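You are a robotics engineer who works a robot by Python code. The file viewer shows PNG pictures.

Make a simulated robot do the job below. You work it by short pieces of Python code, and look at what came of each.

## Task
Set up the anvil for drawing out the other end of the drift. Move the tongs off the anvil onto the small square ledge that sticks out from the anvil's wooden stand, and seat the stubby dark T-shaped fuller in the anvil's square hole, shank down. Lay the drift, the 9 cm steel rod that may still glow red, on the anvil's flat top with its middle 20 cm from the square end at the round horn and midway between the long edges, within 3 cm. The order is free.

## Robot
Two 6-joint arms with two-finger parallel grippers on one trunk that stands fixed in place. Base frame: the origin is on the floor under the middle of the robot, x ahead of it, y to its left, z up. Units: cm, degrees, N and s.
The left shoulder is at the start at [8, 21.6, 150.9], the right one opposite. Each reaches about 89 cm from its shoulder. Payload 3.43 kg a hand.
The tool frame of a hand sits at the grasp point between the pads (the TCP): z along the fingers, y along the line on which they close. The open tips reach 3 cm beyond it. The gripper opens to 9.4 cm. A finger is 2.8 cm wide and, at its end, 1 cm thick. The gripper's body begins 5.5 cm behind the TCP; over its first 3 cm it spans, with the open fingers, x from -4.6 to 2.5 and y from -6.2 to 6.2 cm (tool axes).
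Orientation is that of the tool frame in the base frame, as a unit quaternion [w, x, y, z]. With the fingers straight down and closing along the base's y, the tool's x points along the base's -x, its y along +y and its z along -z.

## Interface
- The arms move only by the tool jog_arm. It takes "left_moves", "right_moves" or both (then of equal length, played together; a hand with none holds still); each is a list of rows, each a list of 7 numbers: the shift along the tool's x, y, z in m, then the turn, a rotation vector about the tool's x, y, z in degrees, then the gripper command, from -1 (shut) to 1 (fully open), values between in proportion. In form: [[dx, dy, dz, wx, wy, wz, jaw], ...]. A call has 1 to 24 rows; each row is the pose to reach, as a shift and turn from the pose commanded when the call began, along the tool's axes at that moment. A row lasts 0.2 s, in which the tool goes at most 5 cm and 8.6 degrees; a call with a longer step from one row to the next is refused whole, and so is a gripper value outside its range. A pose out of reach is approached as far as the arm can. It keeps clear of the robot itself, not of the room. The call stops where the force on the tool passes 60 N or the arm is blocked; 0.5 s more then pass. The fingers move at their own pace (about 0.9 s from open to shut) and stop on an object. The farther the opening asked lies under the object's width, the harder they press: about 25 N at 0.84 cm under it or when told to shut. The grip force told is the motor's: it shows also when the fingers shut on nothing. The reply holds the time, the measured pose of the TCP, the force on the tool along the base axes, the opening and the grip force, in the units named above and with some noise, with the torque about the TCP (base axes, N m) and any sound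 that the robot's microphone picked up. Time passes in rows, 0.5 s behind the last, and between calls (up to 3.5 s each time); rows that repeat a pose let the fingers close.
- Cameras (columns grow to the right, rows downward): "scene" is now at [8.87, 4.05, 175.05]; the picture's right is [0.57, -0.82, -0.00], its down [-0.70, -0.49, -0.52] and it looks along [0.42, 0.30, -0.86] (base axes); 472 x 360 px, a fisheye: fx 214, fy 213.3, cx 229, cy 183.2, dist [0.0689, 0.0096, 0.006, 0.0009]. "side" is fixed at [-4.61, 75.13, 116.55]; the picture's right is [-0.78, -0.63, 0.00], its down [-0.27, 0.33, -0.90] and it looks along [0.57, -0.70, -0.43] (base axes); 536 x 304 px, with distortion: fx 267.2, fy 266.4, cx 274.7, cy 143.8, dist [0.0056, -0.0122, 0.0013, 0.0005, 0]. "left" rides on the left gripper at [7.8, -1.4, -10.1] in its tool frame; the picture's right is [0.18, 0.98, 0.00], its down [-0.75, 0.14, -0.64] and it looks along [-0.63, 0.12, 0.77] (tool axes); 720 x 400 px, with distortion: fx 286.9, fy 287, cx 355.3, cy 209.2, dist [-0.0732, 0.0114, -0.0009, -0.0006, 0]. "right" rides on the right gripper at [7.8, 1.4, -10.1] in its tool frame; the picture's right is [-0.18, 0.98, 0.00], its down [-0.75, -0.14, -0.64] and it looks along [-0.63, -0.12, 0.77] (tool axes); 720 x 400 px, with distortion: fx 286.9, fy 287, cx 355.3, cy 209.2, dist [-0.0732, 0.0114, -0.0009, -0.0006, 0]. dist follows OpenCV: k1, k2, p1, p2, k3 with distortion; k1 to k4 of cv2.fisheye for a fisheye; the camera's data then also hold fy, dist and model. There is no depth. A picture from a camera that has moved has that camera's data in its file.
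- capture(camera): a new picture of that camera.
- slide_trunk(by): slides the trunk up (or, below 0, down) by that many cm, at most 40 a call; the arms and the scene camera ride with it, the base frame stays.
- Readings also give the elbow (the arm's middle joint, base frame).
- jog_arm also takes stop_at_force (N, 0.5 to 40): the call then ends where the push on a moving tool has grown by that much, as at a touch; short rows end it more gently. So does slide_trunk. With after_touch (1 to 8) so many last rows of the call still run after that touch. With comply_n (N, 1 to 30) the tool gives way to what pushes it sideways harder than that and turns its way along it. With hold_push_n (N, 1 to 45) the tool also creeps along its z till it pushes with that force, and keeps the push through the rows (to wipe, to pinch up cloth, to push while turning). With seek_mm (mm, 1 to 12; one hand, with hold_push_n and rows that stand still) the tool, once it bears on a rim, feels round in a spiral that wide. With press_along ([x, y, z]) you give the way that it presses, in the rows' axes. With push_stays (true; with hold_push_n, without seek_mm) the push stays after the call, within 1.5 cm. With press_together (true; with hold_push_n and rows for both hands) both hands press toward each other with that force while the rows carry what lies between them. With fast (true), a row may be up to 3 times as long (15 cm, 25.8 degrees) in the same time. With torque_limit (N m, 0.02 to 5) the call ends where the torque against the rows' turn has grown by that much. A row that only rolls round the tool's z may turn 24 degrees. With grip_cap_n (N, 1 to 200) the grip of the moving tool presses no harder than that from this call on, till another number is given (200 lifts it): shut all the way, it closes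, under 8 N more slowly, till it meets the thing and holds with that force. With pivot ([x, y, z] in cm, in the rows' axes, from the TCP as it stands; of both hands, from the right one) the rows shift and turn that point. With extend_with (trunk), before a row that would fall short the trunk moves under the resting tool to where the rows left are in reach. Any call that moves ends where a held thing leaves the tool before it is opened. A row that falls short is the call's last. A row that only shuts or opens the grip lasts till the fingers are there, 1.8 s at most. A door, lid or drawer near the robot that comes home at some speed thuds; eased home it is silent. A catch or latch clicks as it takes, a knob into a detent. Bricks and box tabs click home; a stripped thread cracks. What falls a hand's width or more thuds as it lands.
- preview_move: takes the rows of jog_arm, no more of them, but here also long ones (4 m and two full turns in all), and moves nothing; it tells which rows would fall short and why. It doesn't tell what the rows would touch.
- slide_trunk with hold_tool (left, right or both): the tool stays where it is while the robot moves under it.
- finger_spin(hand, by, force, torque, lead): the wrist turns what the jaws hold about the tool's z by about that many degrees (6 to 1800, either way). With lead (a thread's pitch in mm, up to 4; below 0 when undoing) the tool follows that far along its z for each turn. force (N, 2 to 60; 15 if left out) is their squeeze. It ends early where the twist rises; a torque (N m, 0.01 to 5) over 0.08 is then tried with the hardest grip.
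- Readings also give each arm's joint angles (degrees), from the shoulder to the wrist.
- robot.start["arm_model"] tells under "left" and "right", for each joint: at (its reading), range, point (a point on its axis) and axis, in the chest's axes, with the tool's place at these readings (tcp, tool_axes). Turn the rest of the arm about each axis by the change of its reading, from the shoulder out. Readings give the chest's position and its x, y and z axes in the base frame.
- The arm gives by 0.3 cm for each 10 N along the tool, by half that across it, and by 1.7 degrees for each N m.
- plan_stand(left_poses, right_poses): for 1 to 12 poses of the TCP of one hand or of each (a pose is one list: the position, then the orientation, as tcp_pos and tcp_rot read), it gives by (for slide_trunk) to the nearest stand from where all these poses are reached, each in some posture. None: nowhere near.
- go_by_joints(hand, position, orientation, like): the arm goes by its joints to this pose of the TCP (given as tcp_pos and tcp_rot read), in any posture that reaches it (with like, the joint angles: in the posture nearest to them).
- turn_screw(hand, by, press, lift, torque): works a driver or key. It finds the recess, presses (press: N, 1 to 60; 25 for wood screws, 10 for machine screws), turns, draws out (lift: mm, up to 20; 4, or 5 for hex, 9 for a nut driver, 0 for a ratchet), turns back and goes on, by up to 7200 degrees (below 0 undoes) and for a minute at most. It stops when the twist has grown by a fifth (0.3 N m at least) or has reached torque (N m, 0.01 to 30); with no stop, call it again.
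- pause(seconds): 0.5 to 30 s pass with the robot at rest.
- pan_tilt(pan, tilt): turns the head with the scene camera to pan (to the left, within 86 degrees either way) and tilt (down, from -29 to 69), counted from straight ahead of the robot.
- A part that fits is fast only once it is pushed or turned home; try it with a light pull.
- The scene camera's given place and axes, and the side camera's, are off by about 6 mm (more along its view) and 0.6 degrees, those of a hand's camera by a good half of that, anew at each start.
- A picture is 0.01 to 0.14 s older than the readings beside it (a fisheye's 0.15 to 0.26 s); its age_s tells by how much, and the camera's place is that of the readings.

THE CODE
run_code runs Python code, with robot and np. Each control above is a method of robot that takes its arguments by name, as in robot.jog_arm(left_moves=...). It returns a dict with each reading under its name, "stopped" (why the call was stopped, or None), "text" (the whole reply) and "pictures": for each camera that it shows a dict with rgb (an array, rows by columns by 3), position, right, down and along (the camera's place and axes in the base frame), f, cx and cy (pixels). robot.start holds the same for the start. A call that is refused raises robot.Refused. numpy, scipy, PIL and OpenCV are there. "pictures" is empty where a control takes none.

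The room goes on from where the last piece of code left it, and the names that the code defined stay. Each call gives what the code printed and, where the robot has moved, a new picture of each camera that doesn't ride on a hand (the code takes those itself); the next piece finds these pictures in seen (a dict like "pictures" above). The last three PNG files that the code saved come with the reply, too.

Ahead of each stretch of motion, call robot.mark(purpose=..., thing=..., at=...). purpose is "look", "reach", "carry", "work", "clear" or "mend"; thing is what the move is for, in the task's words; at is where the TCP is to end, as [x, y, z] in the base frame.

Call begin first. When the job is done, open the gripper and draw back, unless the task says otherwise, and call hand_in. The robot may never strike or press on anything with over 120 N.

Request:
begin()

```text
The code runs in /workdir/runs/start0.
time_s: 0.0
left_tcp_pos: [54.02, 34.0, 107.46]
left_tcp_rot: [0.0, 0.0, 1.0, -0.001]
left_force: [-0.6, -0.5, 0.2]
left_torque: [0.02, 0.02, -0.02]
left_finger_gap: 9.44
left_grip_force: 0.1
left_joint angles: [15.2, 22.1, 0.0, 91.7, 0.0, -113.8, -15.2]
left_elbow: [24.7, 25.91, 118.47]
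right_tcp_pos: [50.3, -50.68, 105.97]
right_tcp_rot: [-0.001, 0.0, 1.0, 0.0]
right_force: [0.0, -0.3, -0.4]
right_torque: [0.03, -0.01, 0.03]
right_finger_gap: 9.41
right_grip_force: 0.0
right_joint angles: [34.6, 27.5, 0.0, 80.2, 0.0, -107.6, -34.6]
right_elbow: [24.79, -33.0, 120.39]
trunk travel left (down, up): [-84.0, 0.0]
chest position: [-0.02, 0.13, 150.81]
chest axes: [[1.0, 0.0, -0.0003], [0.0, 1.0, 0.0], [0.0003, 0.0, 1.0]]
head pan, tilt: [34.9, 58.8]
at 0 s; pictures: scene, side
```

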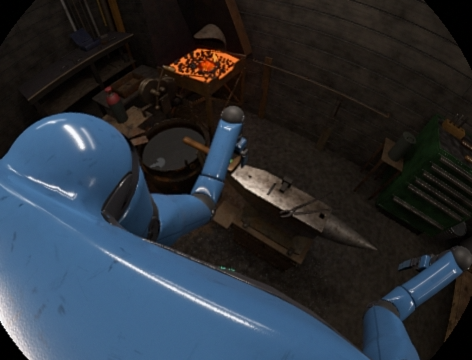

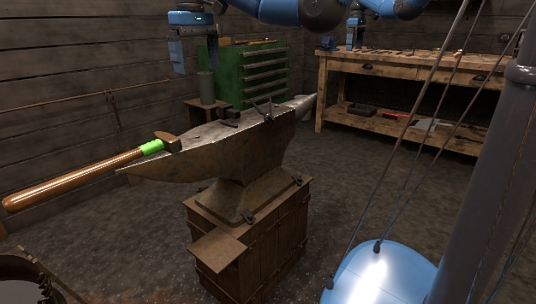

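```python
from PIL import Image
import cv2
print(robot.start.keys())
P={}
for c in ['scene','side','left','right']:
    r=robot.capture(camera=c)
    p=r['pictures'][c]; P[c]=p
    print(c,{k:(v if k!='rgb' else v.shape) for k,v in p.items()})
def save(p,name,box=None,s=2,gam=1.0):
    im=p['rgb'] if isinstance(p,dict) else p
    if box: im=im[box[1]:box[3],box[0]:box[2]]
    im=(255*(im/255.)**gam).astype(np.uint8)
    im=cv2.resize(im,None,fx=s,fy=s,interpolation=cv2.INTER_CUBIC)
    Image.fromarray(im).save(name)
save(P['scene'],'a.png',(190,120,400,290),5,0.7)
save(P['side'],'b.png',(90,60,340,300),4,0.7)
save(P['left'],'c.png',None,2,0.7)
```

```text
dict_keys(['stopped', 'text', 'time_s', 'left_tcp_pos', 'left_tcp_rot', 'left_force', 'left_torque', 'left_finger_gap', 'left_grip_force', 'left_joint angles', 'left_elbow', 'right_tcp_pos', 'right_tcp_rot', 'right_force', 'right_torque', 'right_finger_gap', 'right_grip_force', 'right_joint angles', 'right_elbow', 'trunk travel left (down, up)', 'chest position', 'chest axes', 'head pan, tilt', 'pictures', 'arm_model'])
scene {'position': array([  8.87,   4.05, 175.05]), 'right': array([ 5.717e-01, -8.205e-01, -2.000e-04]), 'down': array([-0.7022, -0.4891, -0.5173]), 'along': array([ 0.4244,  0.2959, -0.8558]), 'f': 214.0, 'cx': 229.0, 'cy': 183.2, 'fy': 213.3, 'dist': array([0.0689, 0.0096, 0.006 , 0.0009]), 'model': 'fisheye', 'age_s': 0.213, 'rgb': (360, 472, 3)}
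side {'position': array([ -4.61,  75.13, 116.55]), 'right': array([-0.7758, -0.631 ,  0.    ]), 'down': array([-0.27  ,  0.3319, -0.9039]), 'along': array([ 0.5704, -0.7012, -0.4278]), 'f': 267.2, 'cx': 274.7, 'cy': 143.8, 'fy': 266.4, 'dist': array([ 0.0056, -0.0122,  0.0013,  0.0005,  0.    ]), 'model': 'radial', 'age_s': 0.054, 'rgb': (304, 536, 3)}
left {'position': array([ 46.11,  32.6 , 117.6 ]), 'right': array([-1.833e-01,  9.830e-01,  3.000e-04]), 'down': array([0.7539, 0.1404, 0.6419]), 'along': array([ 0.6309,  0.1179, -0.7668]), 'f': 286.9, 'cx': 355.3, 'cy': 209.2, 'fy': 287.0, 'dist': array([-0.0732,  0.0114, -0.0009, -0.0006,  0.    ]), 'model': 'radial', 'age_s': 0.045, 'rgb': (400, 720, 3)}
right {'position': array([ 42.66, -49.31, 116.  ]), 'right': array([ 0.1844,  0.9829, -0.001 ]), 'down': array([ 0.7545, -0.1409,  0.6409]), 'along': array([ 0.6297, -0.1189, -0.7677]), 'f': 286.9, 'cx': 355.3, 'cy': 209.2, 'fy': 287.0, 'dist': array([-0.0732,  0.0114, -0.0009, -0.0006,  0.    ]), 'model': 'radial', 'age_s': 0.036, 'rgb': (400, 720, 3)}
at 0 s; pictures: a.png, b.png, c.png
```

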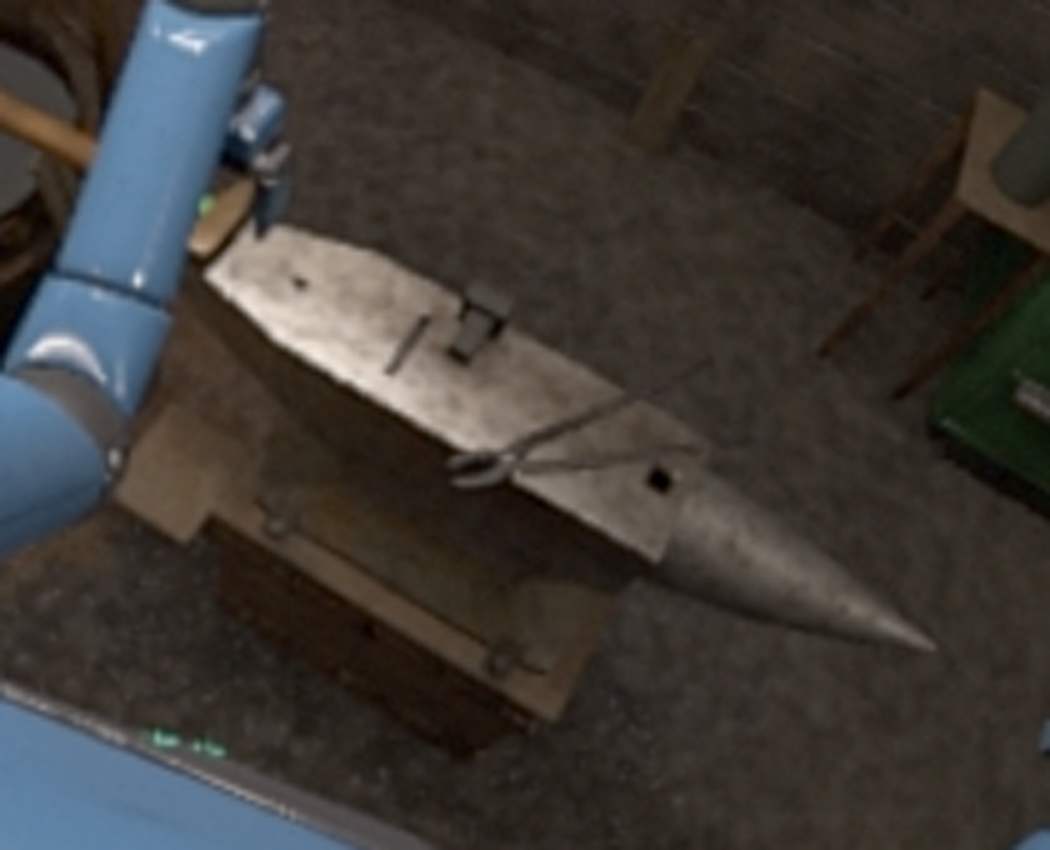

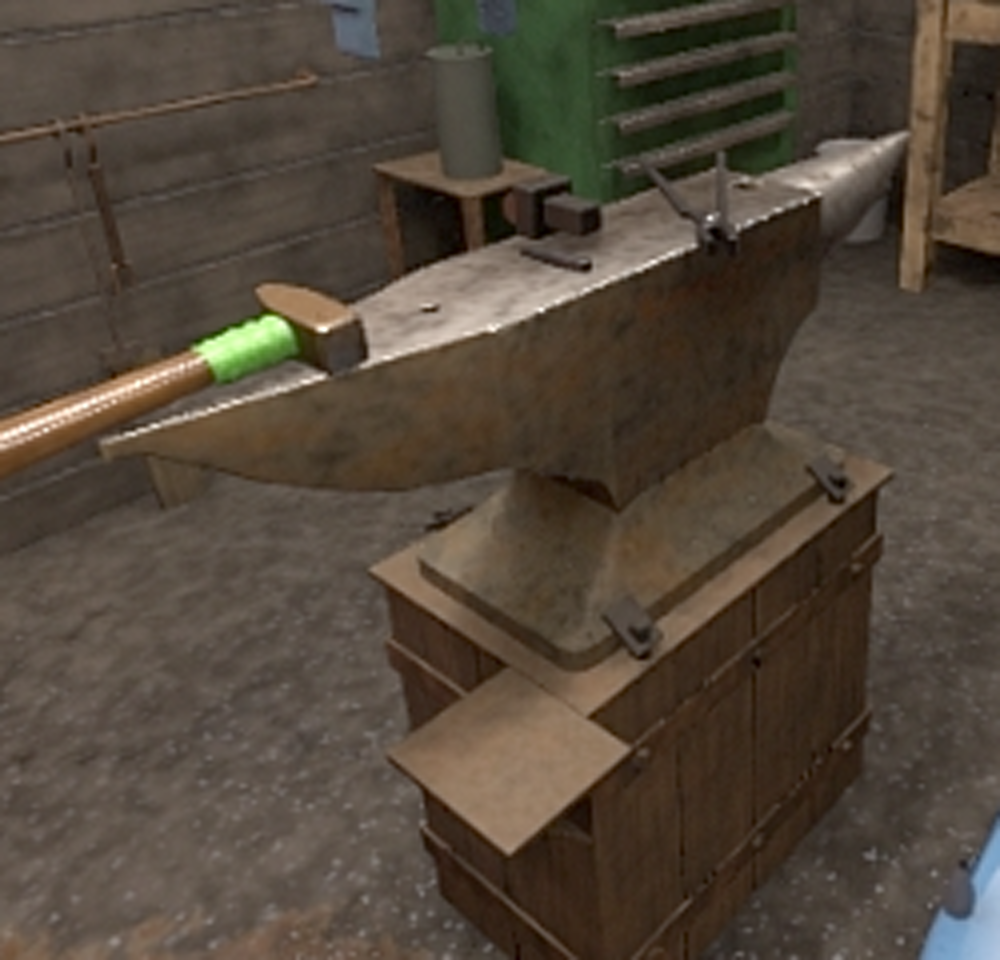

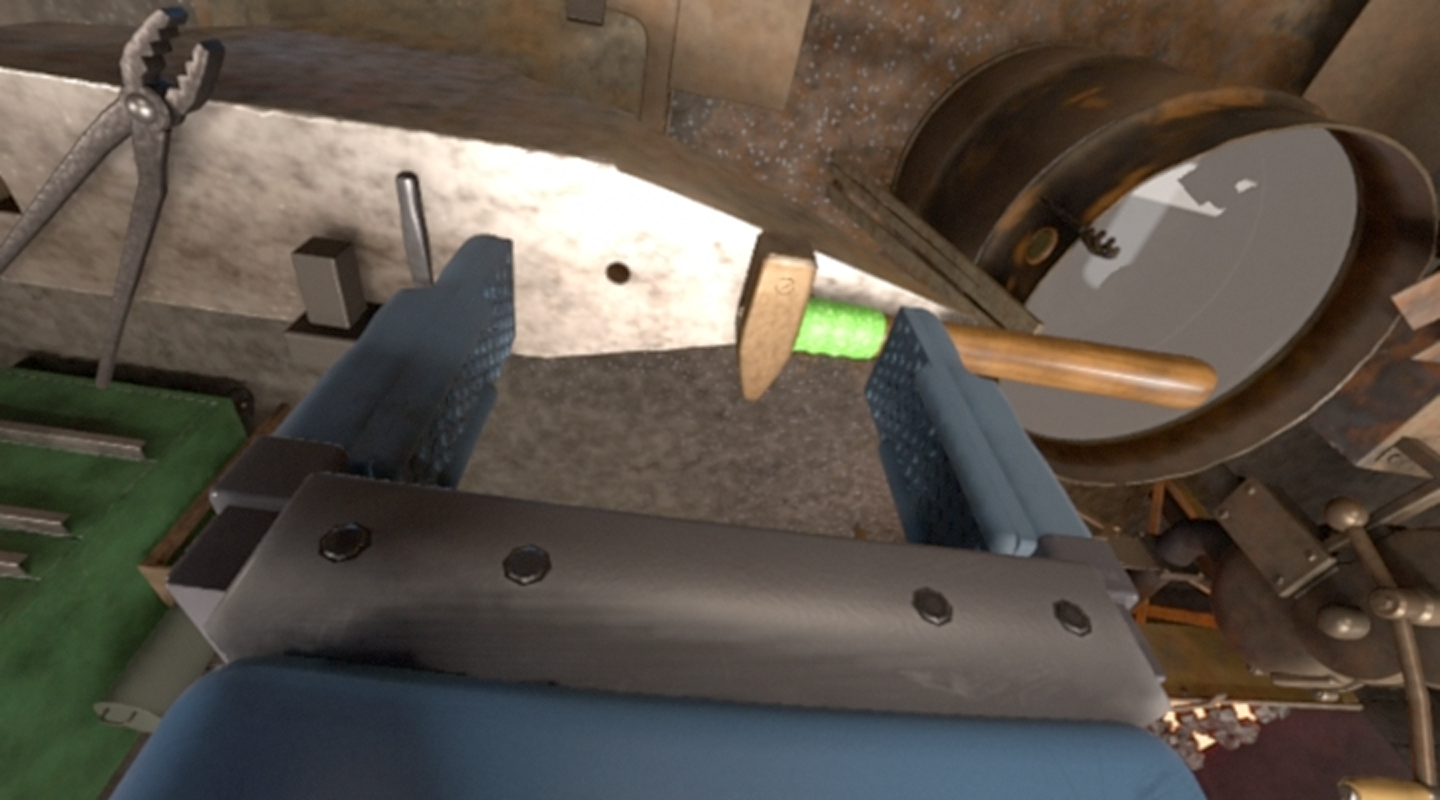

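```python
from scipy.spatial.transform import Rotation as Rot
def KD(p): return np.array([[p['f'],0,p['cx']],[0,p.get('fy',p['f']),p['cy']],[0,0,1.]]),np.array(p['dist'],float)
def CR(p):
    return np.array([p['right'],p['down'],p['along']]).T
def ray(p,uv):
    K,D=KD(p); a=np.array([[uv]],float)
    n=(cv2.fisheye.undistortPoints(a,K,D) if p['model']=='fisheye' else cv2.undistortPointsIter(a,K,D,None,None,(3,100,1e-9)))[0,0]
    d=CR(p)@np.array([n[0],n[1],1]); return np.array(p['position'],float),d/np.linalg.norm(d)
def proj(p,X):
    X=np.atleast_2d(X).astype(float); K,D=KD(p); Y=(X-p['position'])@CR(p)
    if p['model']=='fisheye': return cv2.fisheye.projectPoints(Y[None],np.zeros(3),np.zeros(3),K,D)[0][0]
    return cv2.projectPoints(Y,np.zeros(3),np.zeros(3),K,D)[0][:,0]
def onz(p,uv,z):
    o,d=ray(p,uv); return o+d*(z-o[2])/d[2]
def tri(*obs):
    A=np.zeros((3,3));b=np.zeros(3);rs=[]
    for p,uv in obs:
        o,d=ray(p,uv);M=np.eye(3)-np.outer(d,d);A+=M;b+=M@o;rs.append((o,M))
    X=np.linalg.solve(A,b); return X.round(2),[round(float(np.linalg.norm(M@(X-o))),2) for o,M in rs]
def un(uv,box,s): return ((uv[0]+.5)/s-.5+box[0],(uv[1]+.5)/s-.5+box[1])
P0=dict(P)
S=lambda u,v:(P0['scene'],un((u,v),(190,120),5))
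D=lambda u,v:(P0['side'],un((u,v),(90,60),4))
L=lambda u,v:(P0['left'],un((u,v),(0,0),2))
np.set_printoptions(precision=2,suppress=True)
print('pritchel',tri(S(299,283),D(429,308),L(618,272)))
print('drift near',tri(S(390,372),D(589,266),L(406,178)))
print('drift far',tri(S(426,318),D(523,251)))
print('hardy',tri(S(658,479),D(743,184)))
print('face corner near horn',tri(S(657,561),D(820,195)))
print('horn tip',tri(S(935,648),D(908,133)))
print('tong pivot',tri(S(508,462),D(712,222),L(141,107)))
print('ledge c1',tri(S(185,543),D(631,750)))
print('ledge c2',tri(S(113,497),D(508,855)))
print('ledge c3',tri(S(170,402),D(388,757),L(785,108)))
print('ledge c4',tri(D(510,668),L(672,90)))
print('stand corner',tri(S(553,720),D(893,470)))
print('rein1 end',tri(S(711,359),D(643,163),L(102,384)))
print('rein2 end',tri(S(742,447),D(721,153)))
save(P['right'],'c.png',None,2,0.7)
save(P['left'],'b.png',(0,0,280,220),5,0.7)
save(P['side'],'a.png',(200,85,310,140),12,0.7)
```

```text
pritchel (array([64.29, 29.82, 81.97]), [0.28, 0.16, 0.39])
drift near (array([59.91, 16.62, 82.77]), [0.44, 0.18, 0.31])
drift far (array([68.38, 16.85, 82.05]), [0.07, 0.07])
hardy (array([ 65.51, -11.45,  82.15]), [0.06, 0.06])
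face corner near horn (array([ 57.87, -14.96,  81.6 ]), [0.11, 0.11])
horn tip (array([ 65.51, -45.34,  81.05]), [0.3, 0.3])
tong pivot (array([57.79,  2.31, 83.45]), [0.21, 0.32, 0.4])
ledge c1 (array([43.85, 30.32, 47.9 ]), [0.31, 0.31])
ledge c2 (array([44.67, 42.22, 45.97]), [0.22, 0.22])
ledge c3 (array([58.36, 43.29, 48.19]), [0.62, 0.2, 0.54])
ledge c4 (array([58.33, 30.61, 48.34]), [0.0, 0.0])
stand corner (array([ 49.4 , -19.14,  48.55]), [0.42, 0.42])
rein1 end (array([ 80.9 , -11.54,  82.19]), [0.77, 0.61, 0.4])
rein2 end (array([ 73.68, -17.73,  82.72]), [0.13, 0.13])
at 0 s; pictures: c.png, b.png, a.png
```

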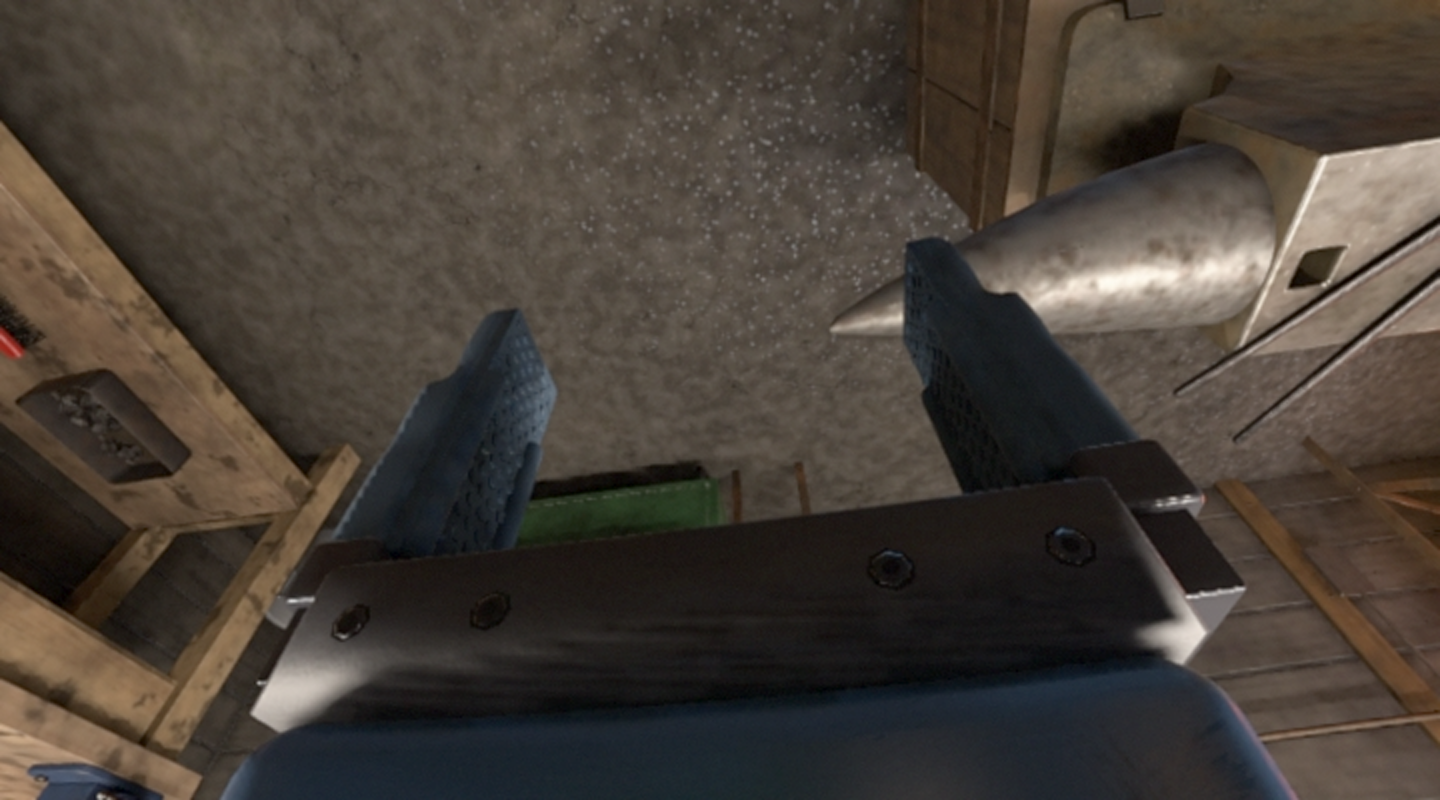

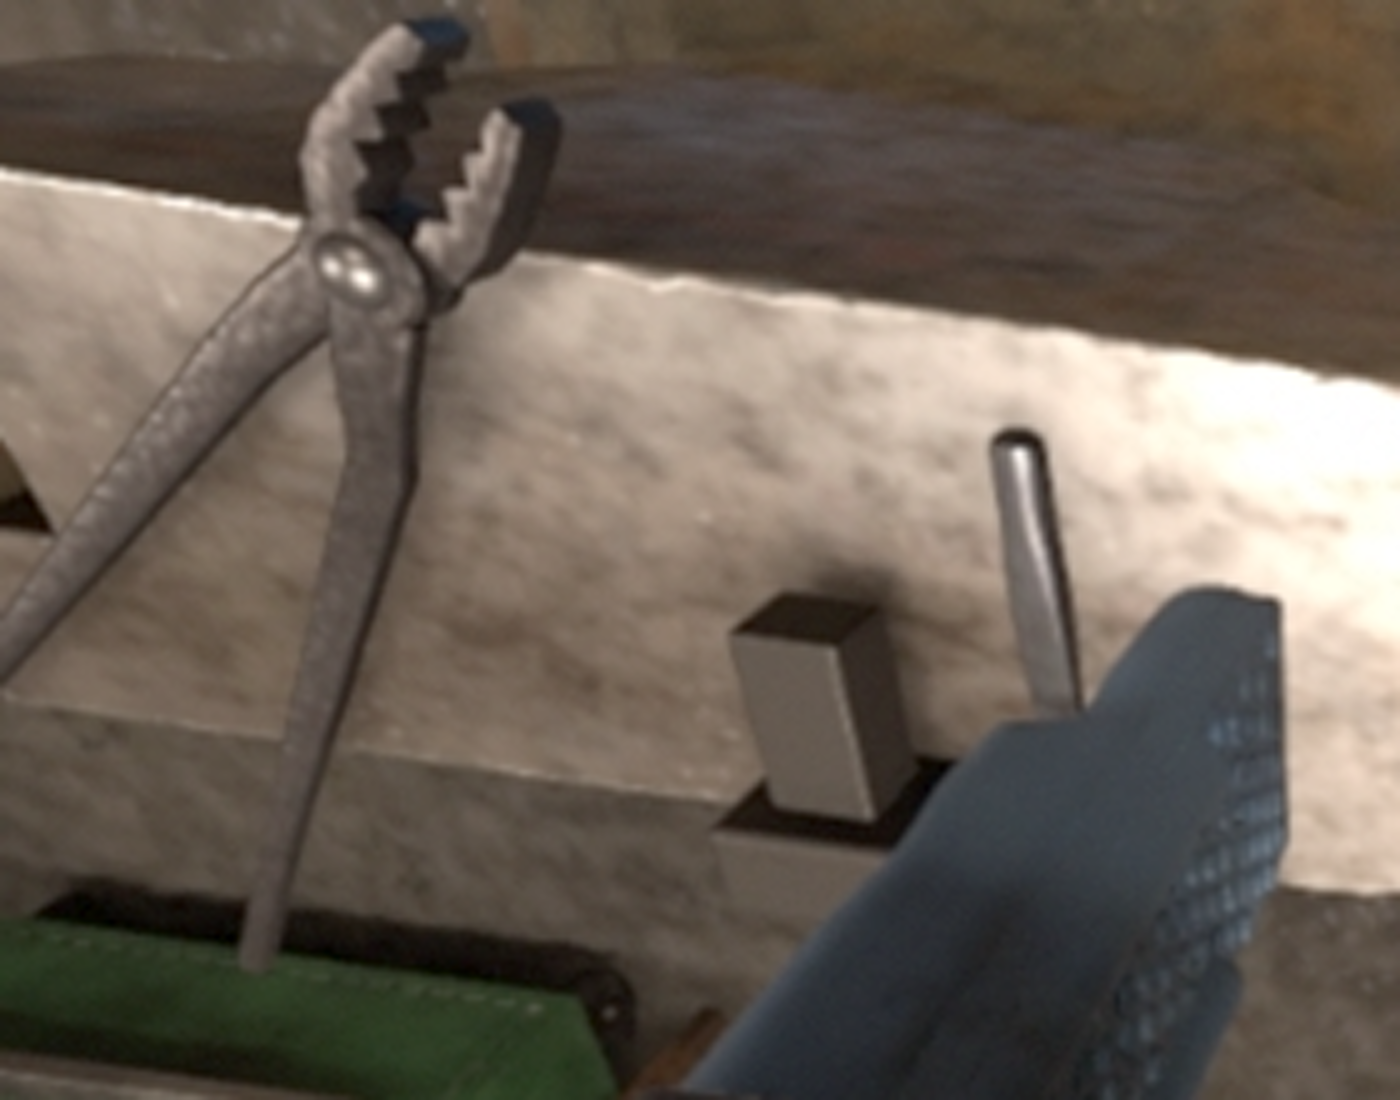

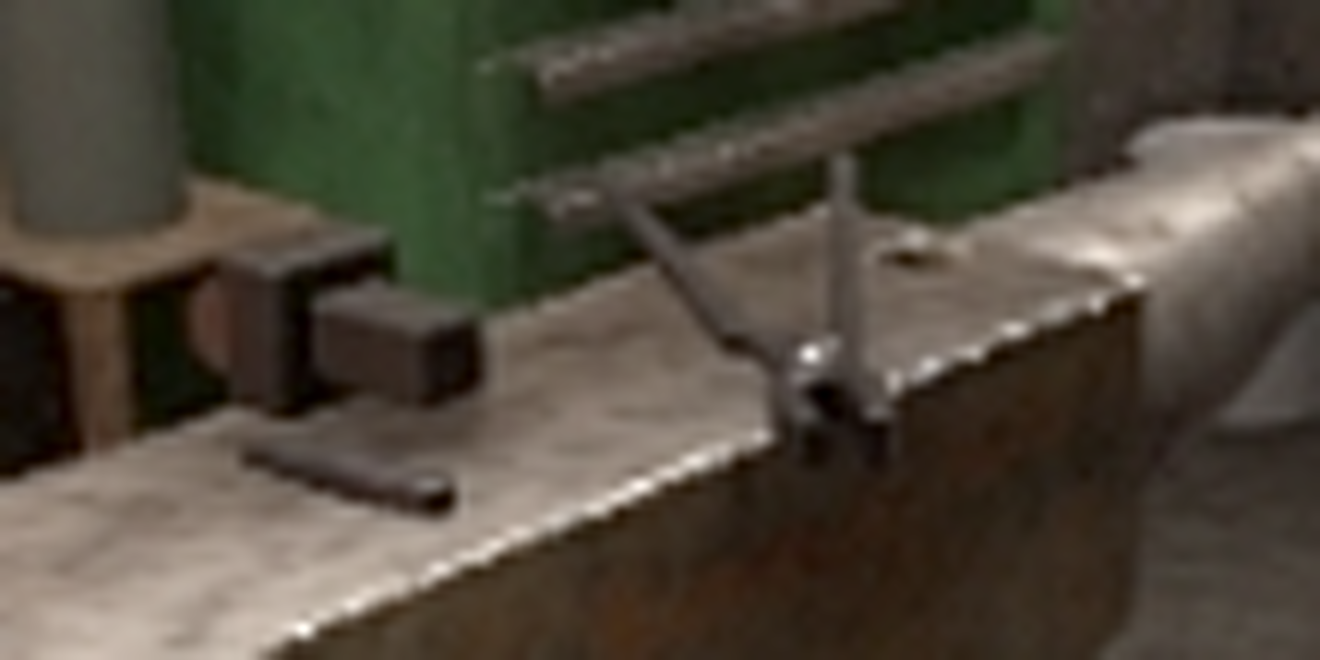

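```python
import json
print(json.dumps(robot.start['arm_model'],default=lambda a:np.array(a).tolist()))
def topview(p,z,xr,yr,s=30,name=None,gam=0.7,grid=5):
    # picture: up=+x, left=+y
    xs=np.arange(xr[1],xr[0],-1/s); ys=np.arange(yr[1],yr[0],-1/s)
    X,Y=np.meshgrid(xs,ys,indexing='ij')
    W=np.c_[X.ravel(),Y.ravel(),np.full(X.size,z)]
    C=(W-p['position'])@CR(p); K,Dd=KD(p)
    a=C[:,0]/C[:,2]; b=C[:,1]/C[:,2]; r2=a*a+b*b
    if p['model']=='fisheye':
        r=np.sqrt(r2);t=np.arctan(r);td=t*(1+Dd[0]*t**2+Dd[1]*t**4+Dd[2]*t**6+Dd[3]*t**8);u=a*td/r;v=b*td/r
    else:
        k=1+Dd[0]*r2+Dd[1]*r2*r2;u=a*k+2*Dd[2]*a*b+Dd[3]*(r2+2*a*a);v=b*k+Dd[2]*(r2+2*b*b)+2*Dd[3]*a*b
    u=u*K[0,0]+K[0,2];v=v*K[1,1]+K[1,2];u[C[:,2]<=0]=-10
    im=cv2.remap(p['rgb'],u.reshape(X.shape).astype(np.float32),v.reshape(X.shape).astype(np.float32),cv2.INTER_CUBIC)
    im=np.ascontiguousarray((255*(im/255.)**gam).astype(np.uint8))
    ov=im.copy()
    for x in range(int(np.ceil(xr[0]/grid))*grid,int(xr[1])+1,grid):
        r=int(round((xr[1]-x)*s));cv2.line(ov,(0,r),(im.shape[1],r),(0,255,255),1);cv2.putText(ov,str(x),(2,r-3),0,0.5,(255,255,0),2)
    for y in range(int(np.ceil(yr[0]/grid))*grid,int(yr[1])+1,grid):
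        c=int(round((yr[1]-y)*s));cv2.line(ov,(c,0),(c,im.shape[0]),(0,255,255),1);cv2.putText(ov,str(y),(c+2,14),0,0.5,(255,255,0),2)
    im=cv2.addWeighted(im,0.6,ov,0.4,0)
    if name: Image.fromarray(im).save(name)
    return im
topview(P0['left'],83.2,(48,84),(-20,24),28,'a.png')
topview(P0['scene'],82.5,(48,84),(-20,45),20,'b.png')
topview(P0['side'],48,(35,85),(15,55),20,'c.png')
```

```text
{"left": {"at": [15.16, 22.13, 0.0, 91.71, 0.0, -113.84, -15.16], "range": [[-107.0, 107.0], [-66.0, 124.0], [0.0, 0.0], [2.0, 147.0], [-164.0, 164.0], [-115.0, 115.0], [-172.0, 172.0]], "point": [[7.96, 21.57, 10.21], [7.96, 21.57, 0.02], [11.92, 22.64, -10.05], [24.46, 26.03, -32.15], [34.87, 28.85, -31.43], [53.93, 34.02, -22.7], [53.94, 34.02, -29.7]], "axis": [[-0.0003, 0.0, 1.0], [0.2614, -0.9652, 0.0001], [0.0, 0.0, 0.0], [0.2614, -0.9652, 0.0001], [-0.8828, -0.2392, -0.4044], [0.2615, -0.9652, 0.0001], [-0.0003, 0.0, 1.0]], "slides": [false, false, false, false, false, false, false], "tcp": [53.94, 34.02, -43.2], "tool_axes": [[-1.0, 0.0, -0.0003], [0.0, 1.0, 0.0], [0.0003, 0.0, -1.0]]}, "right": {"at": [34.58, 27.47, 0.0, 80.16, 0.0, -107.63, -34.58], "range": [[-107.0, 107.0], [-66.0, 124.0], [0.0, 0.0], [2.0, 147.0], [-164.0, 164.0], [-115.0, 115.0], [-172.0, 172.0]], "point": [[7.96, -21.56, 10.21], [7.96, -21.56, 0.02], [12.09, -24.4, -9.62], [24.44, -32.91, -30.42], [33.33, -39.04, -30.87], [50.28, -50.72, -24.32], [50.28, -50.72, -31.32]], "axis": [[0.0003, 0.0, -1.0], [-0.5676, -0.8233, -0.0001], [0.0, 0.0, 0.0], [-0.5676, -0.8233, -0.0001], [0.7846, -0.5409, 0.3031], [-0.5676, -0.8233, -0.0001], [0.0003, -0.0001, -1.0]], "slides": [false, false, false, false, false, false, false], "tcp": [50.28, -50.73, -44.82], "tool_axes": [[-1.0, 0.0001, -0.0003], [0.0001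, 1.0, -0.0001], [0.0003, -0.0001, -1.0]]}}
at 0 s; pictures: a.png, b.png, c.png
```

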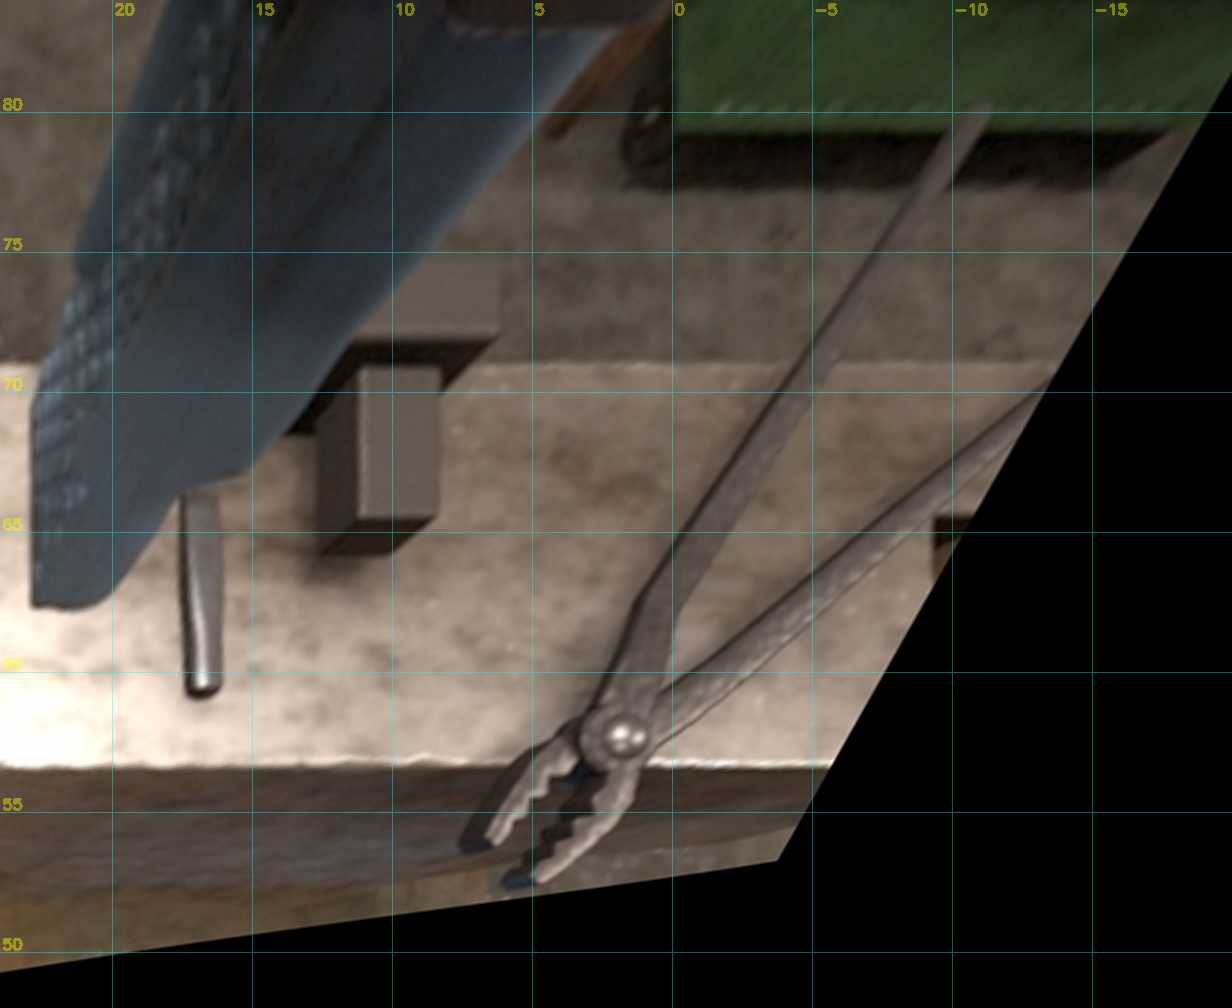

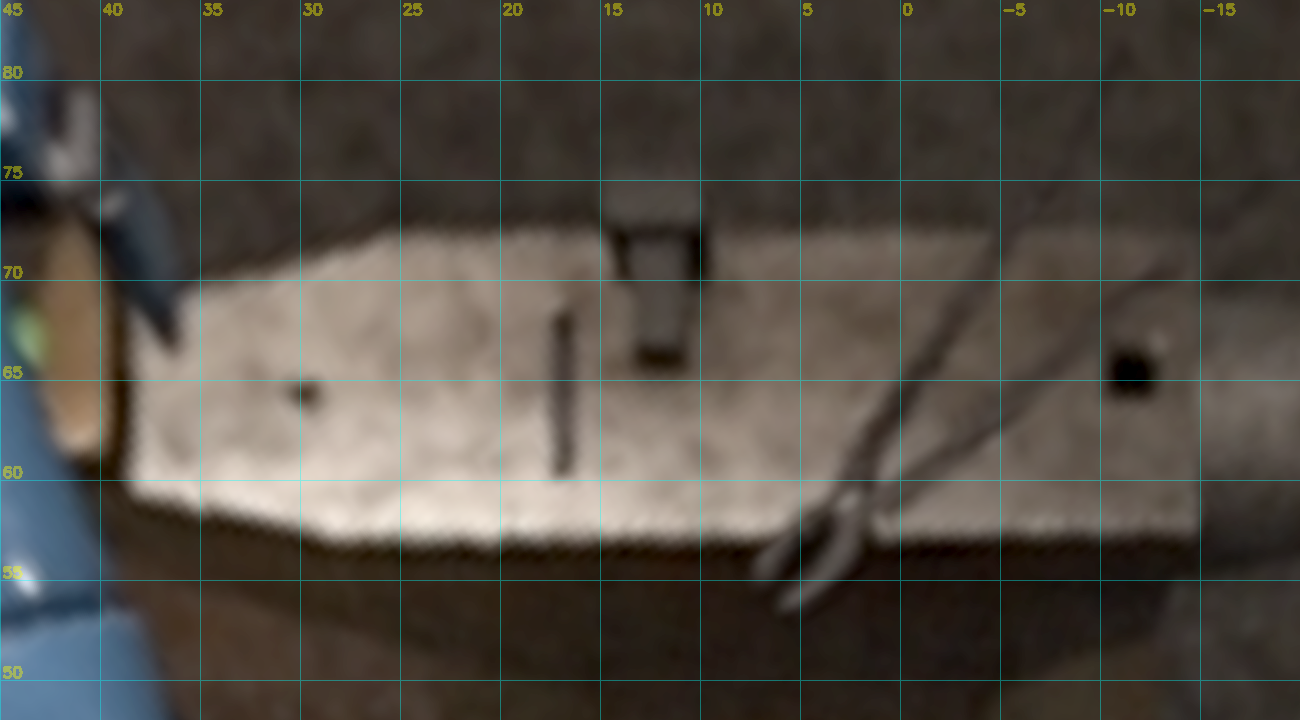

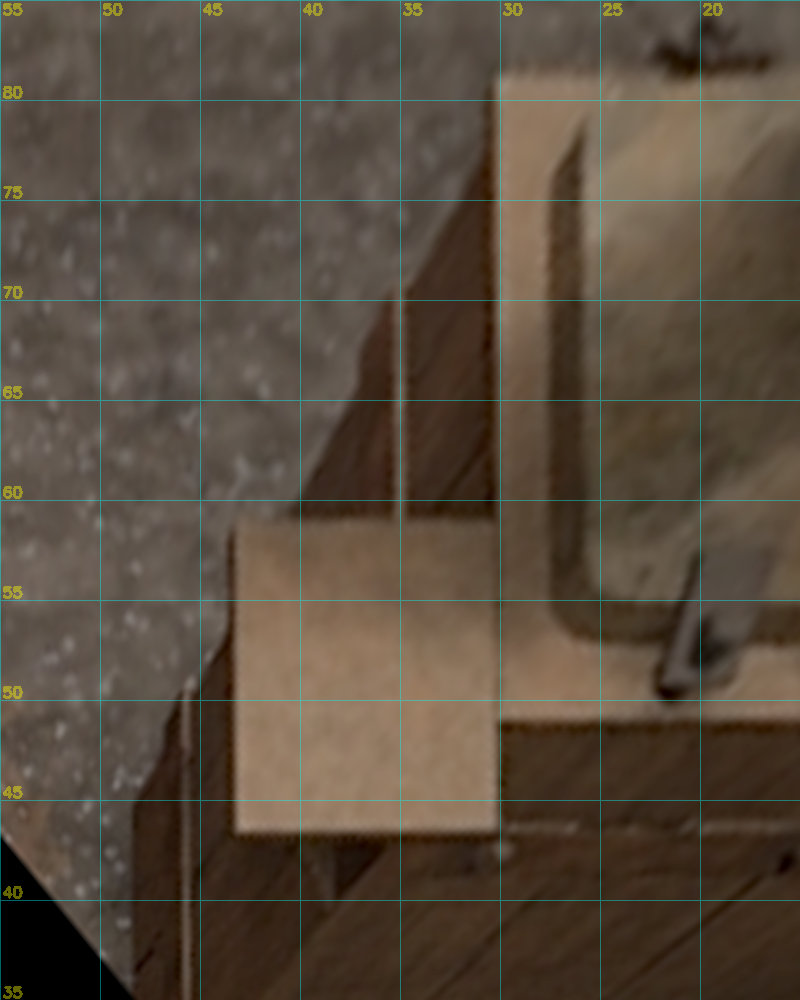

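```python
from scipy.optimize import least_squares
AM=robot.start['arm_model']
def fk(q,hand='left',zs=150.81):
    m=AM[hand]; R=np.eye(3); t=np.zeros(3); pts=[]
    for i in range(7):
        p=np.array(m['point'][i]);a=np.array(m['axis'][i]); pts.append(R@p+t)
        if np.linalg.norm(a)==0: continue
        Ri=Rot.from_rotvec(a/np.linalg.norm(a)*np.radians(q[i]-m['at'][i])).as_matrix()
        t=R@(p-Ri@p)+t; R=R@Ri
    off=np.array([0,0.05,zs])
    return R@np.array(m['tcp'])+t+off, R@np.array(m['tool_axes']).T, np.array(pts)+off
def ik(pos,R,q0,zs,hand='left'):
    idx=[0,1,3,4,5,6]
    def f(x):
        q=np.zeros(7);q[idx]=x;p,Rr,_=fk(q,hand,zs)
        return np.r_[p-pos,30*Rot.from_matrix(Rr@R.T).as_rotvec()]
    s=least_squares(f,np.array(q0,float)[idx],method='lm');q=np.zeros(7);q[idx]=s.x
    return q,np.linalg.norm(s.fun)
RD=np.diag([-1.,1,-1])
def ori(yaw,tilt):  # tilt>0: fingers point forward along yaw
    return (Rot.from_euler('z',yaw,degrees=True)*Rot.from_euler('y',-tilt,degrees=True)).as_matrix()@RD
print(ori(0,20))
q0=AM['left']['at']
for nm,p,o,zs in [('tongs',(61,-0.5,85),(-41,12),138),('tongs up',(61,-0.5,93),(-41,12),138),('back',(35,30,92),(-41,12),138),('back',(38,33,92),(60,12),138),
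   ('ledge',(50.5,36.7,51),(10,12),118),('ledge',(50.5,36.7,51),(45,12),118),
   ('fuller',(71.5,11.5,85.5),(0,0),118),('fuller',(71.5,11.5,85.5),(0,-5),118),('fuller',(71.5,11.5,85.5),(0,-8),114),('fuller up',(71.5,11.5,93),(0,-5),118),
   ('hole',(64,-11.4,84.5),(0,85),118),('hole up',(64,-11.4,93),(0,85),118),('drift',(62.5,16.8,85),(0,10),118),('drift up',(62.5,16.8,90),(0,12),118)]:
    q,e=ik(np.array(p),ori(*o),q0,zs);print(nm,q.round(0),round(e,2),fk(q,'left',zs)[2][[3,5]].round(0).tolist())
Rr=lambda u,v:(P0['right'],un((u,v),(0,0),2))
for uv in [(462,275),(440,320),(450,295)]: print('bench top?',onz(P0['scene'],uv,85),onz(P0['scene'],uv,30))
print('bench foot',onz(*Rr(350,450),0))
print('horn tip',tri(S(935,648),D(908,133),Rr(831,329)))
print('face corner',tri(S(657,561),D(820,195),Rr(1323,154)))
print('hardy',tri(S(658,479),D(743,184),Rr(1317,267)))
print('rein1 end',tri(S(711,359),L(102,384),Rr(1235,438)))
print('rein2 end',tri(S(742,447),D(721,153),Rr(1176,392)))
save(P0['side'],'a.png',(140,0,440,120),4,0.7)
save(P0['scene'],'b.png',None,3,0.6)
save(P0['side'],'c.png',None,2.5,0.6)
```

```text
[[-0.94  0.    0.34]
 [ 0.    1.    0.  ]
 [-0.34  0.   -0.94]]
tongs [-21.  31.   0.  59.   4. -79. -20.] 0.0 [[28.0, 14.0, 109.0], [58.0, 2.0, 105.0]]
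tongs up [-21.  31.   0.  73.   4. -93. -19.] 0.0 [[28.0, 14.0, 109.0], [58.0, 2.0, 113.0]]
back [  25.  -12.    0.  127.   12. -110.  -62.] 0.0 [[4.0, 20.0, 102.0], [32.0, 33.0, 112.0]]
back [  15.   -8.    0.  124.   -9. -107.   41.] 0.0 [[7.0, 21.0, 102.0], [36.0, 29.0, 112.0]]
ledge [ 21.  13.   0.  61.   2. -62. -11.] 0.0 [[19.0, 26.0, 83.0], [46.0, 36.0, 71.0]]
ledge [ 17.  13.   0.  60.  -6. -63.  30.] 0.0 [[19.0, 25.0, 84.0], [47.0, 34.0, 71.0]]
fuller [  -9.   58.    0.   46.    0. -104.    9.] 0.0 [[40.0, 16.0, 102.0], [71.0, 12.0, 106.0]]
fuller [  -9.   64.    0.   34.    1. -103.    9.] 0.0 [[42.0, 16.0, 105.0], [73.0, 12.0, 106.0]]
fuller [  -9.   69.    0.   29.    1. -107.    9.] 0.0 [[43.0, 16.0, 105.0], [74.0, 12.0, 106.0]]
fuller up [  -9.   67.    0.   41.    1. -113.    9.] 0.0 [[42.0, 16.0, 107.0], [73.0, 12.0, 113.0]]
hole [-43.  21.   0.  77. -75. -45.  73.] 0.0 [[20.0, 10.0, 86.0], [44.0, -11.0, 86.0]]
hole up [-43.  23.   0.  89. -62. -50.  55.] 0.0 [[21.0, 10.0, 86.0], [44.0, -11.0, 95.0]]
drift [  -5.   34.    0.   92.   -1. -115.    5.] 0.0 [[31.0, 19.0, 90.0], [59.0, 17.0, 105.0]]
drift up [  -5.   37.    0.   96.   -1. -121.    5.] 0.0 [[33.0, 19.0, 91.0], [58.0, 17.0, 110.0]]
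bench top? [  77.76 -101.28   85.  ] [ 119.84 -165.61   30.  ]
bench top? [ 48.31 -90.63  85.  ] [  72.4  -148.45   30.  ]
bench top? [ 63.01 -94.14  85.  ] [  96.07 -154.12   30.  ]
bench foot [ 130.36 -170.38    0.  ]
horn tip (array([ 65.12, -44.98,  81.19]), [0.53, 0.17, 0.38])
face corner (array([ 57.53, -14.73,  81.8 ]), [0.34, 0.12, 0.31])
hardy (array([ 65.39, -11.47,  82.02]), [0.23, 0.14, 0.35])
rein1 end (array([ 80.83, -11.43,  82.46]), [0.64, 0.36, 0.38])
rein2 end (array([ 74.3 , -18.3 ,  82.19]), [0.47, 0.34, 0.33])
at 0 s; pictures: a.png, b.png, c.png
```

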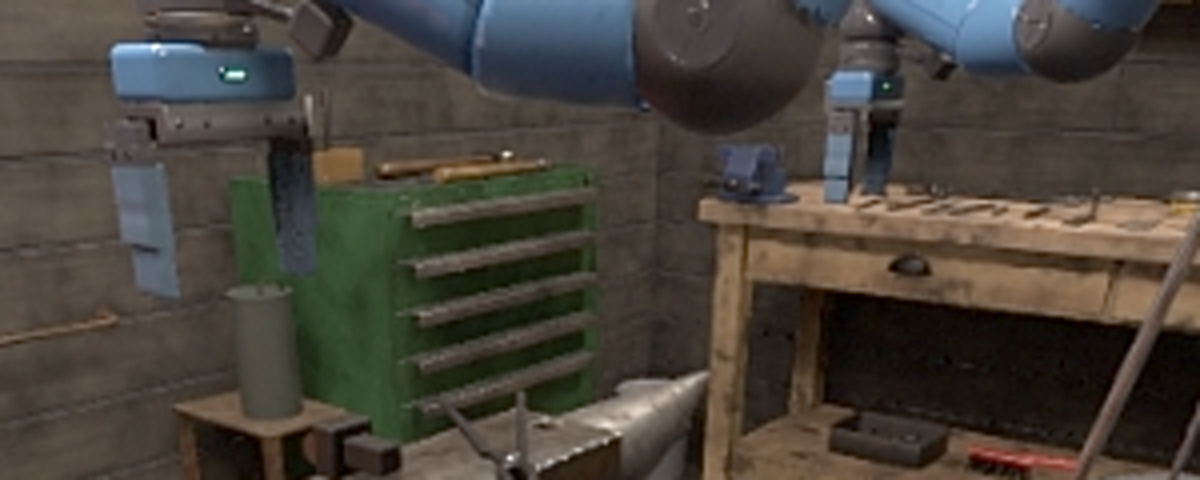

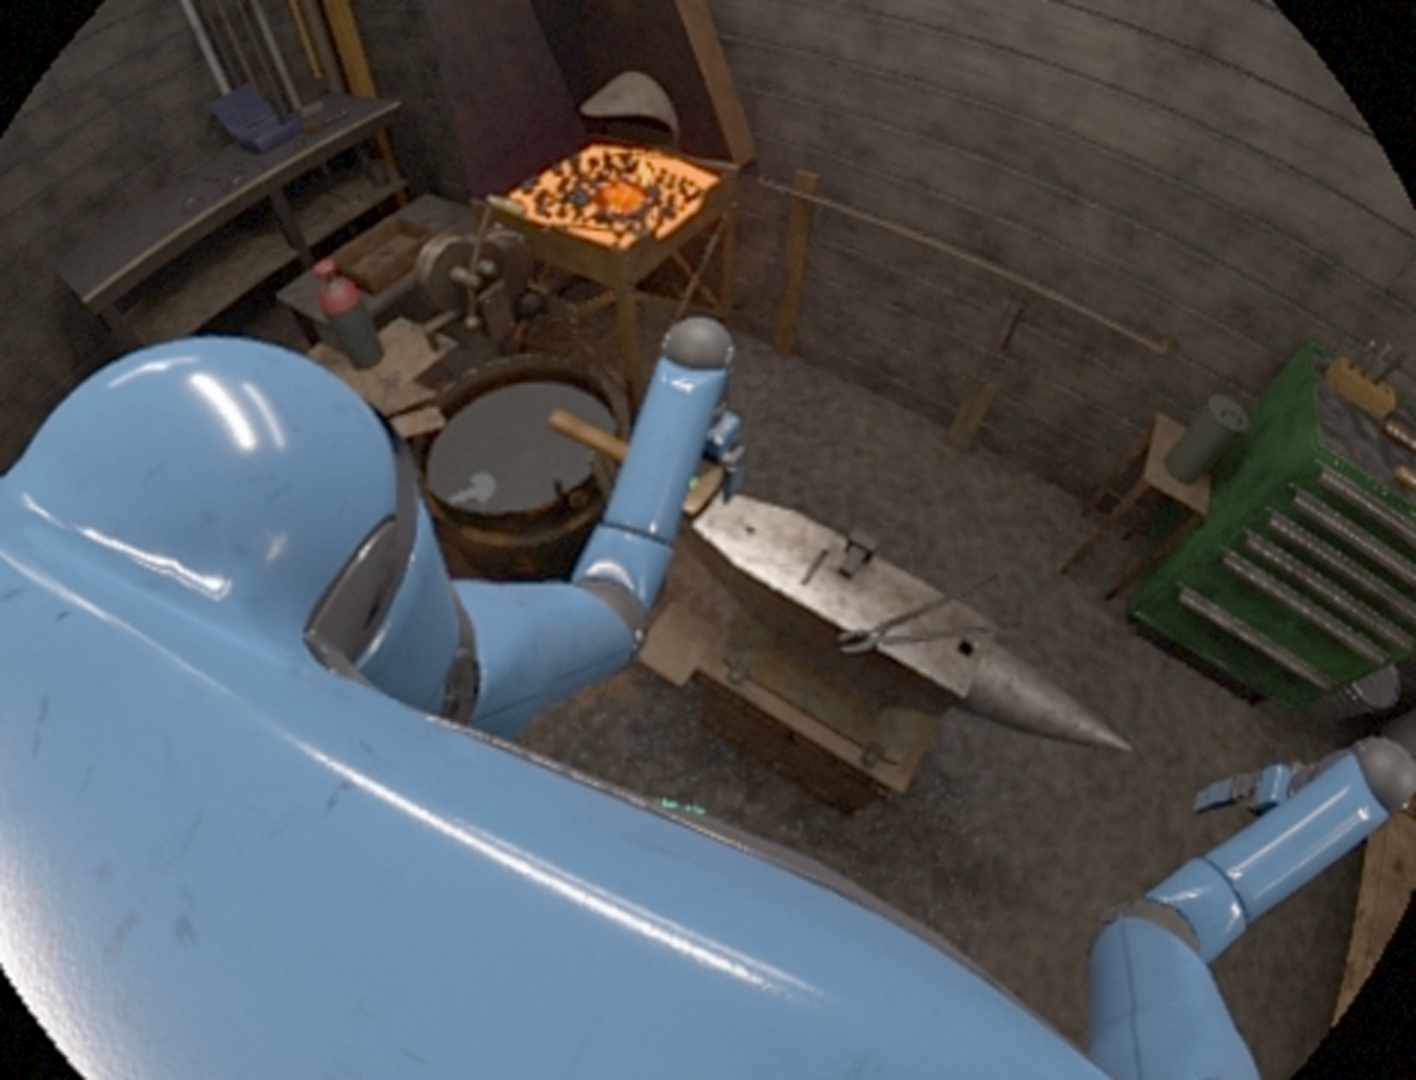

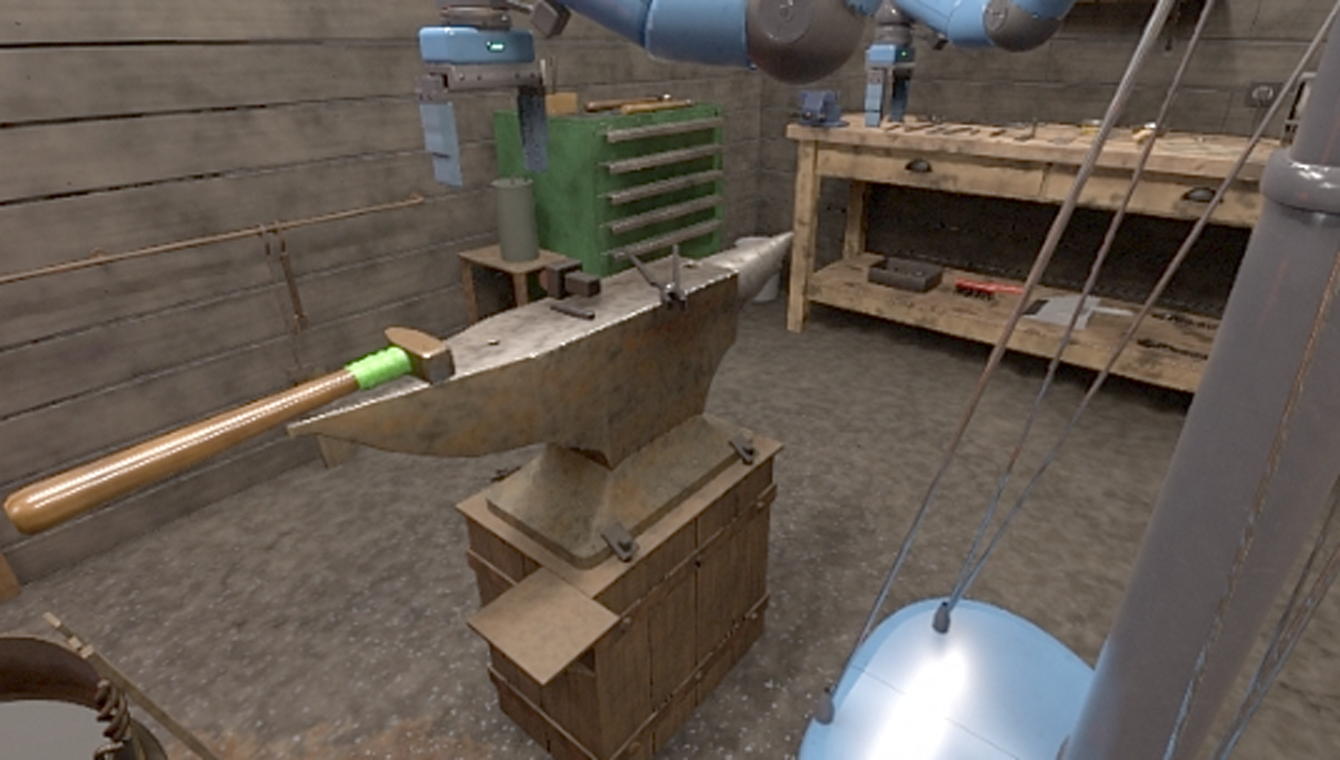

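```python
from scipy.interpolate import CubicSpline, PchipInterpolator
from scipy.spatial.transform import Slerp, RotationSpline
print('poker top',tri((P0['side'],un((47,617),(0,0),2.5)),L(835,165)))
def q2R(q): return Rot.from_quat([q[1],q[2],q[3],q[0]]).as_matrix()
def R2q(R):
    x=Rot.from_matrix(R).as_quat(); return [x[3],x[0],x[1],x[2]]
ST={'r':robot.start}
def pose(h='left'): return np.array(ST['r'][h+'_tcp_pos'],float),q2R(ST['r'][h+'_tcp_rot'])
def show(r,h='left'):
    ST['r']=r
    print('stopped:',r['stopped'],{k:r[k] for k in r if k.startswith(h) or k in('time_s','chest position')})
    for l in r['text'].split('\n'):
        if not l.startswith(('left','right','chest','time','trunk','head')): print('  >',l)
def jaw(gap): return float(np.clip(gap/9.4*2-1,-1,1))
def plan(wps,h='left',v=3.5,w=6.5,start=None,nmin=3):
    p0,R0=start or pose(h)
    ps=np.array([p0]+[np.array(a[0],float) for a in wps]); Rs=Rot.from_matrix(np.array([R0]+[a[1] for a in wps]))
    rv=(Rs*Rs[0].inv()).as_rotvec(degrees=True)
    seg=np.maximum(np.maximum(np.linalg.norm(np.diff(ps,axis=0),axis=1)/v,np.linalg.norm(np.diff(rv,axis=0),axis=1)/w),1e-3)
    u=np.r_[0,np.cumsum(seg)]; f=PchipInterpolator(u,np.c_[ps,rv])
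    uu=np.linspace(0,u[-1],600);Y=f(uu);d=np.diff(Y,axis=0)
    c=np.r_[0,np.cumsum(np.maximum(np.linalg.norm(d[:,:3],axis=1)/v,np.linalg.norm(d[:,3:],axis=1)/w))]
    n=max(nmin,int(np.ceil(c[-1]+2)))
    k=np.arange(n);sp=np.minimum(1,np.minimum((k+1)/3,(n-k)/3));s=np.cumsum(sp)/sp.sum()*c[-1]
    Y=f(np.interp(s,c,uu))
    return [(y[:3],(Rot.from_rotvec(y[3:],degrees=True)*Rs[0]).as_matrix()) for y in Y]
def rows(path,g,h='left'):
    p0,R0=pose(h);g=np.broadcast_to(g,len(path))
    return [[*map(float,R0.T@(p-p0)/100),*map(float,Rot.from_matrix(R0.T@R).as_rotvec(degrees=True)),float(gg)] for (p,R),gg in zip(path,g)]
def run(path,g,h='left',hold=0,**kw):
    path=path+[path[-1]]*hold
    assert len(path)<=24,len(path)
    r=robot.jog_arm(**{h+'_moves':rows(path,g,h)},**kw);show(r,h);return r
def prev(path,h='left'):
    print(len(path),robot.preview_move(**{h+'_moves':rows(path,0,h)})['text'])
def cap(c): return robot.capture(camera=c)['pictures'][c]
piv=np.array([57.8,2.2]);ax=np.array([np.cos(np.radians(-41)),np.sin(np.radians(-41))])
G=np.r_[piv+5*ax,82.4]; Rt=ori(-41,10)
hov=G-Rt[:,2]*12
print(hov)
robot.mark(purpose='reach',thing='tongs',at=list(map(float,G-3*Rt[:,2])))
show(robot.slide_trunk(by=-12))
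pa=plan([(hov,Rt)]);prev(pa)
run(pa,jaw(7.5))
P1=cap('left');save(P1,'a.png',None,2,0.8)
topview(P1,83,(50,80),(-18,18),34,'b.png')
```

```text
poker top (array([61.36, 61.84, 68.28]), [16.25, 16.25])
[60.    0.29 94.22]
stopped: None {'time_s': 2.0, 'left_tcp_pos': [53.92, 33.96, 95.75], 'left_tcp_rot': [0.0, 0.0, 1.0, -0.001], 'left_force': [0.1, -0.4, -0.1], 'left_torque': [-0.01, 0.06, -0.02], 'left_finger_gap': 9.44, 'left_grip_force': 0.0, 'left_joint angles': [15.2, 22.2, 0.0, 91.8, 0.0, -113.9, -15.2], 'left_elbow': [24.64, 26.05, 106.77], 'chest position': [-0.03, -0.05, 138.6]}
12 every row is in reach
stopped: None {'time_s': 4.8, 'left_tcp_pos': [60.04, 0.29, 94.1], 'left_tcp_rot': [0.08, 0.349, 0.933, -0.03], 'left_force': [-0.1, -0.1, 0.0], 'left_torque': [0.03, 0.01, -0.03], 'left_finger_gap': 7.48, 'left_grip_force': 0.0, 'left_joint angles': [-21.0, 29.9, 0.0, 75.9, 3.4, -96.6, -19.5], 'left_elbow': [27.94, 13.97, 109.38], "left joints allow a turn about the tool's z of": [150.0, -190.0], 'chest position': [-0.01, -0.06, 138.6]}
at 5 s; pictures: scene, side, a.png, b.png
```

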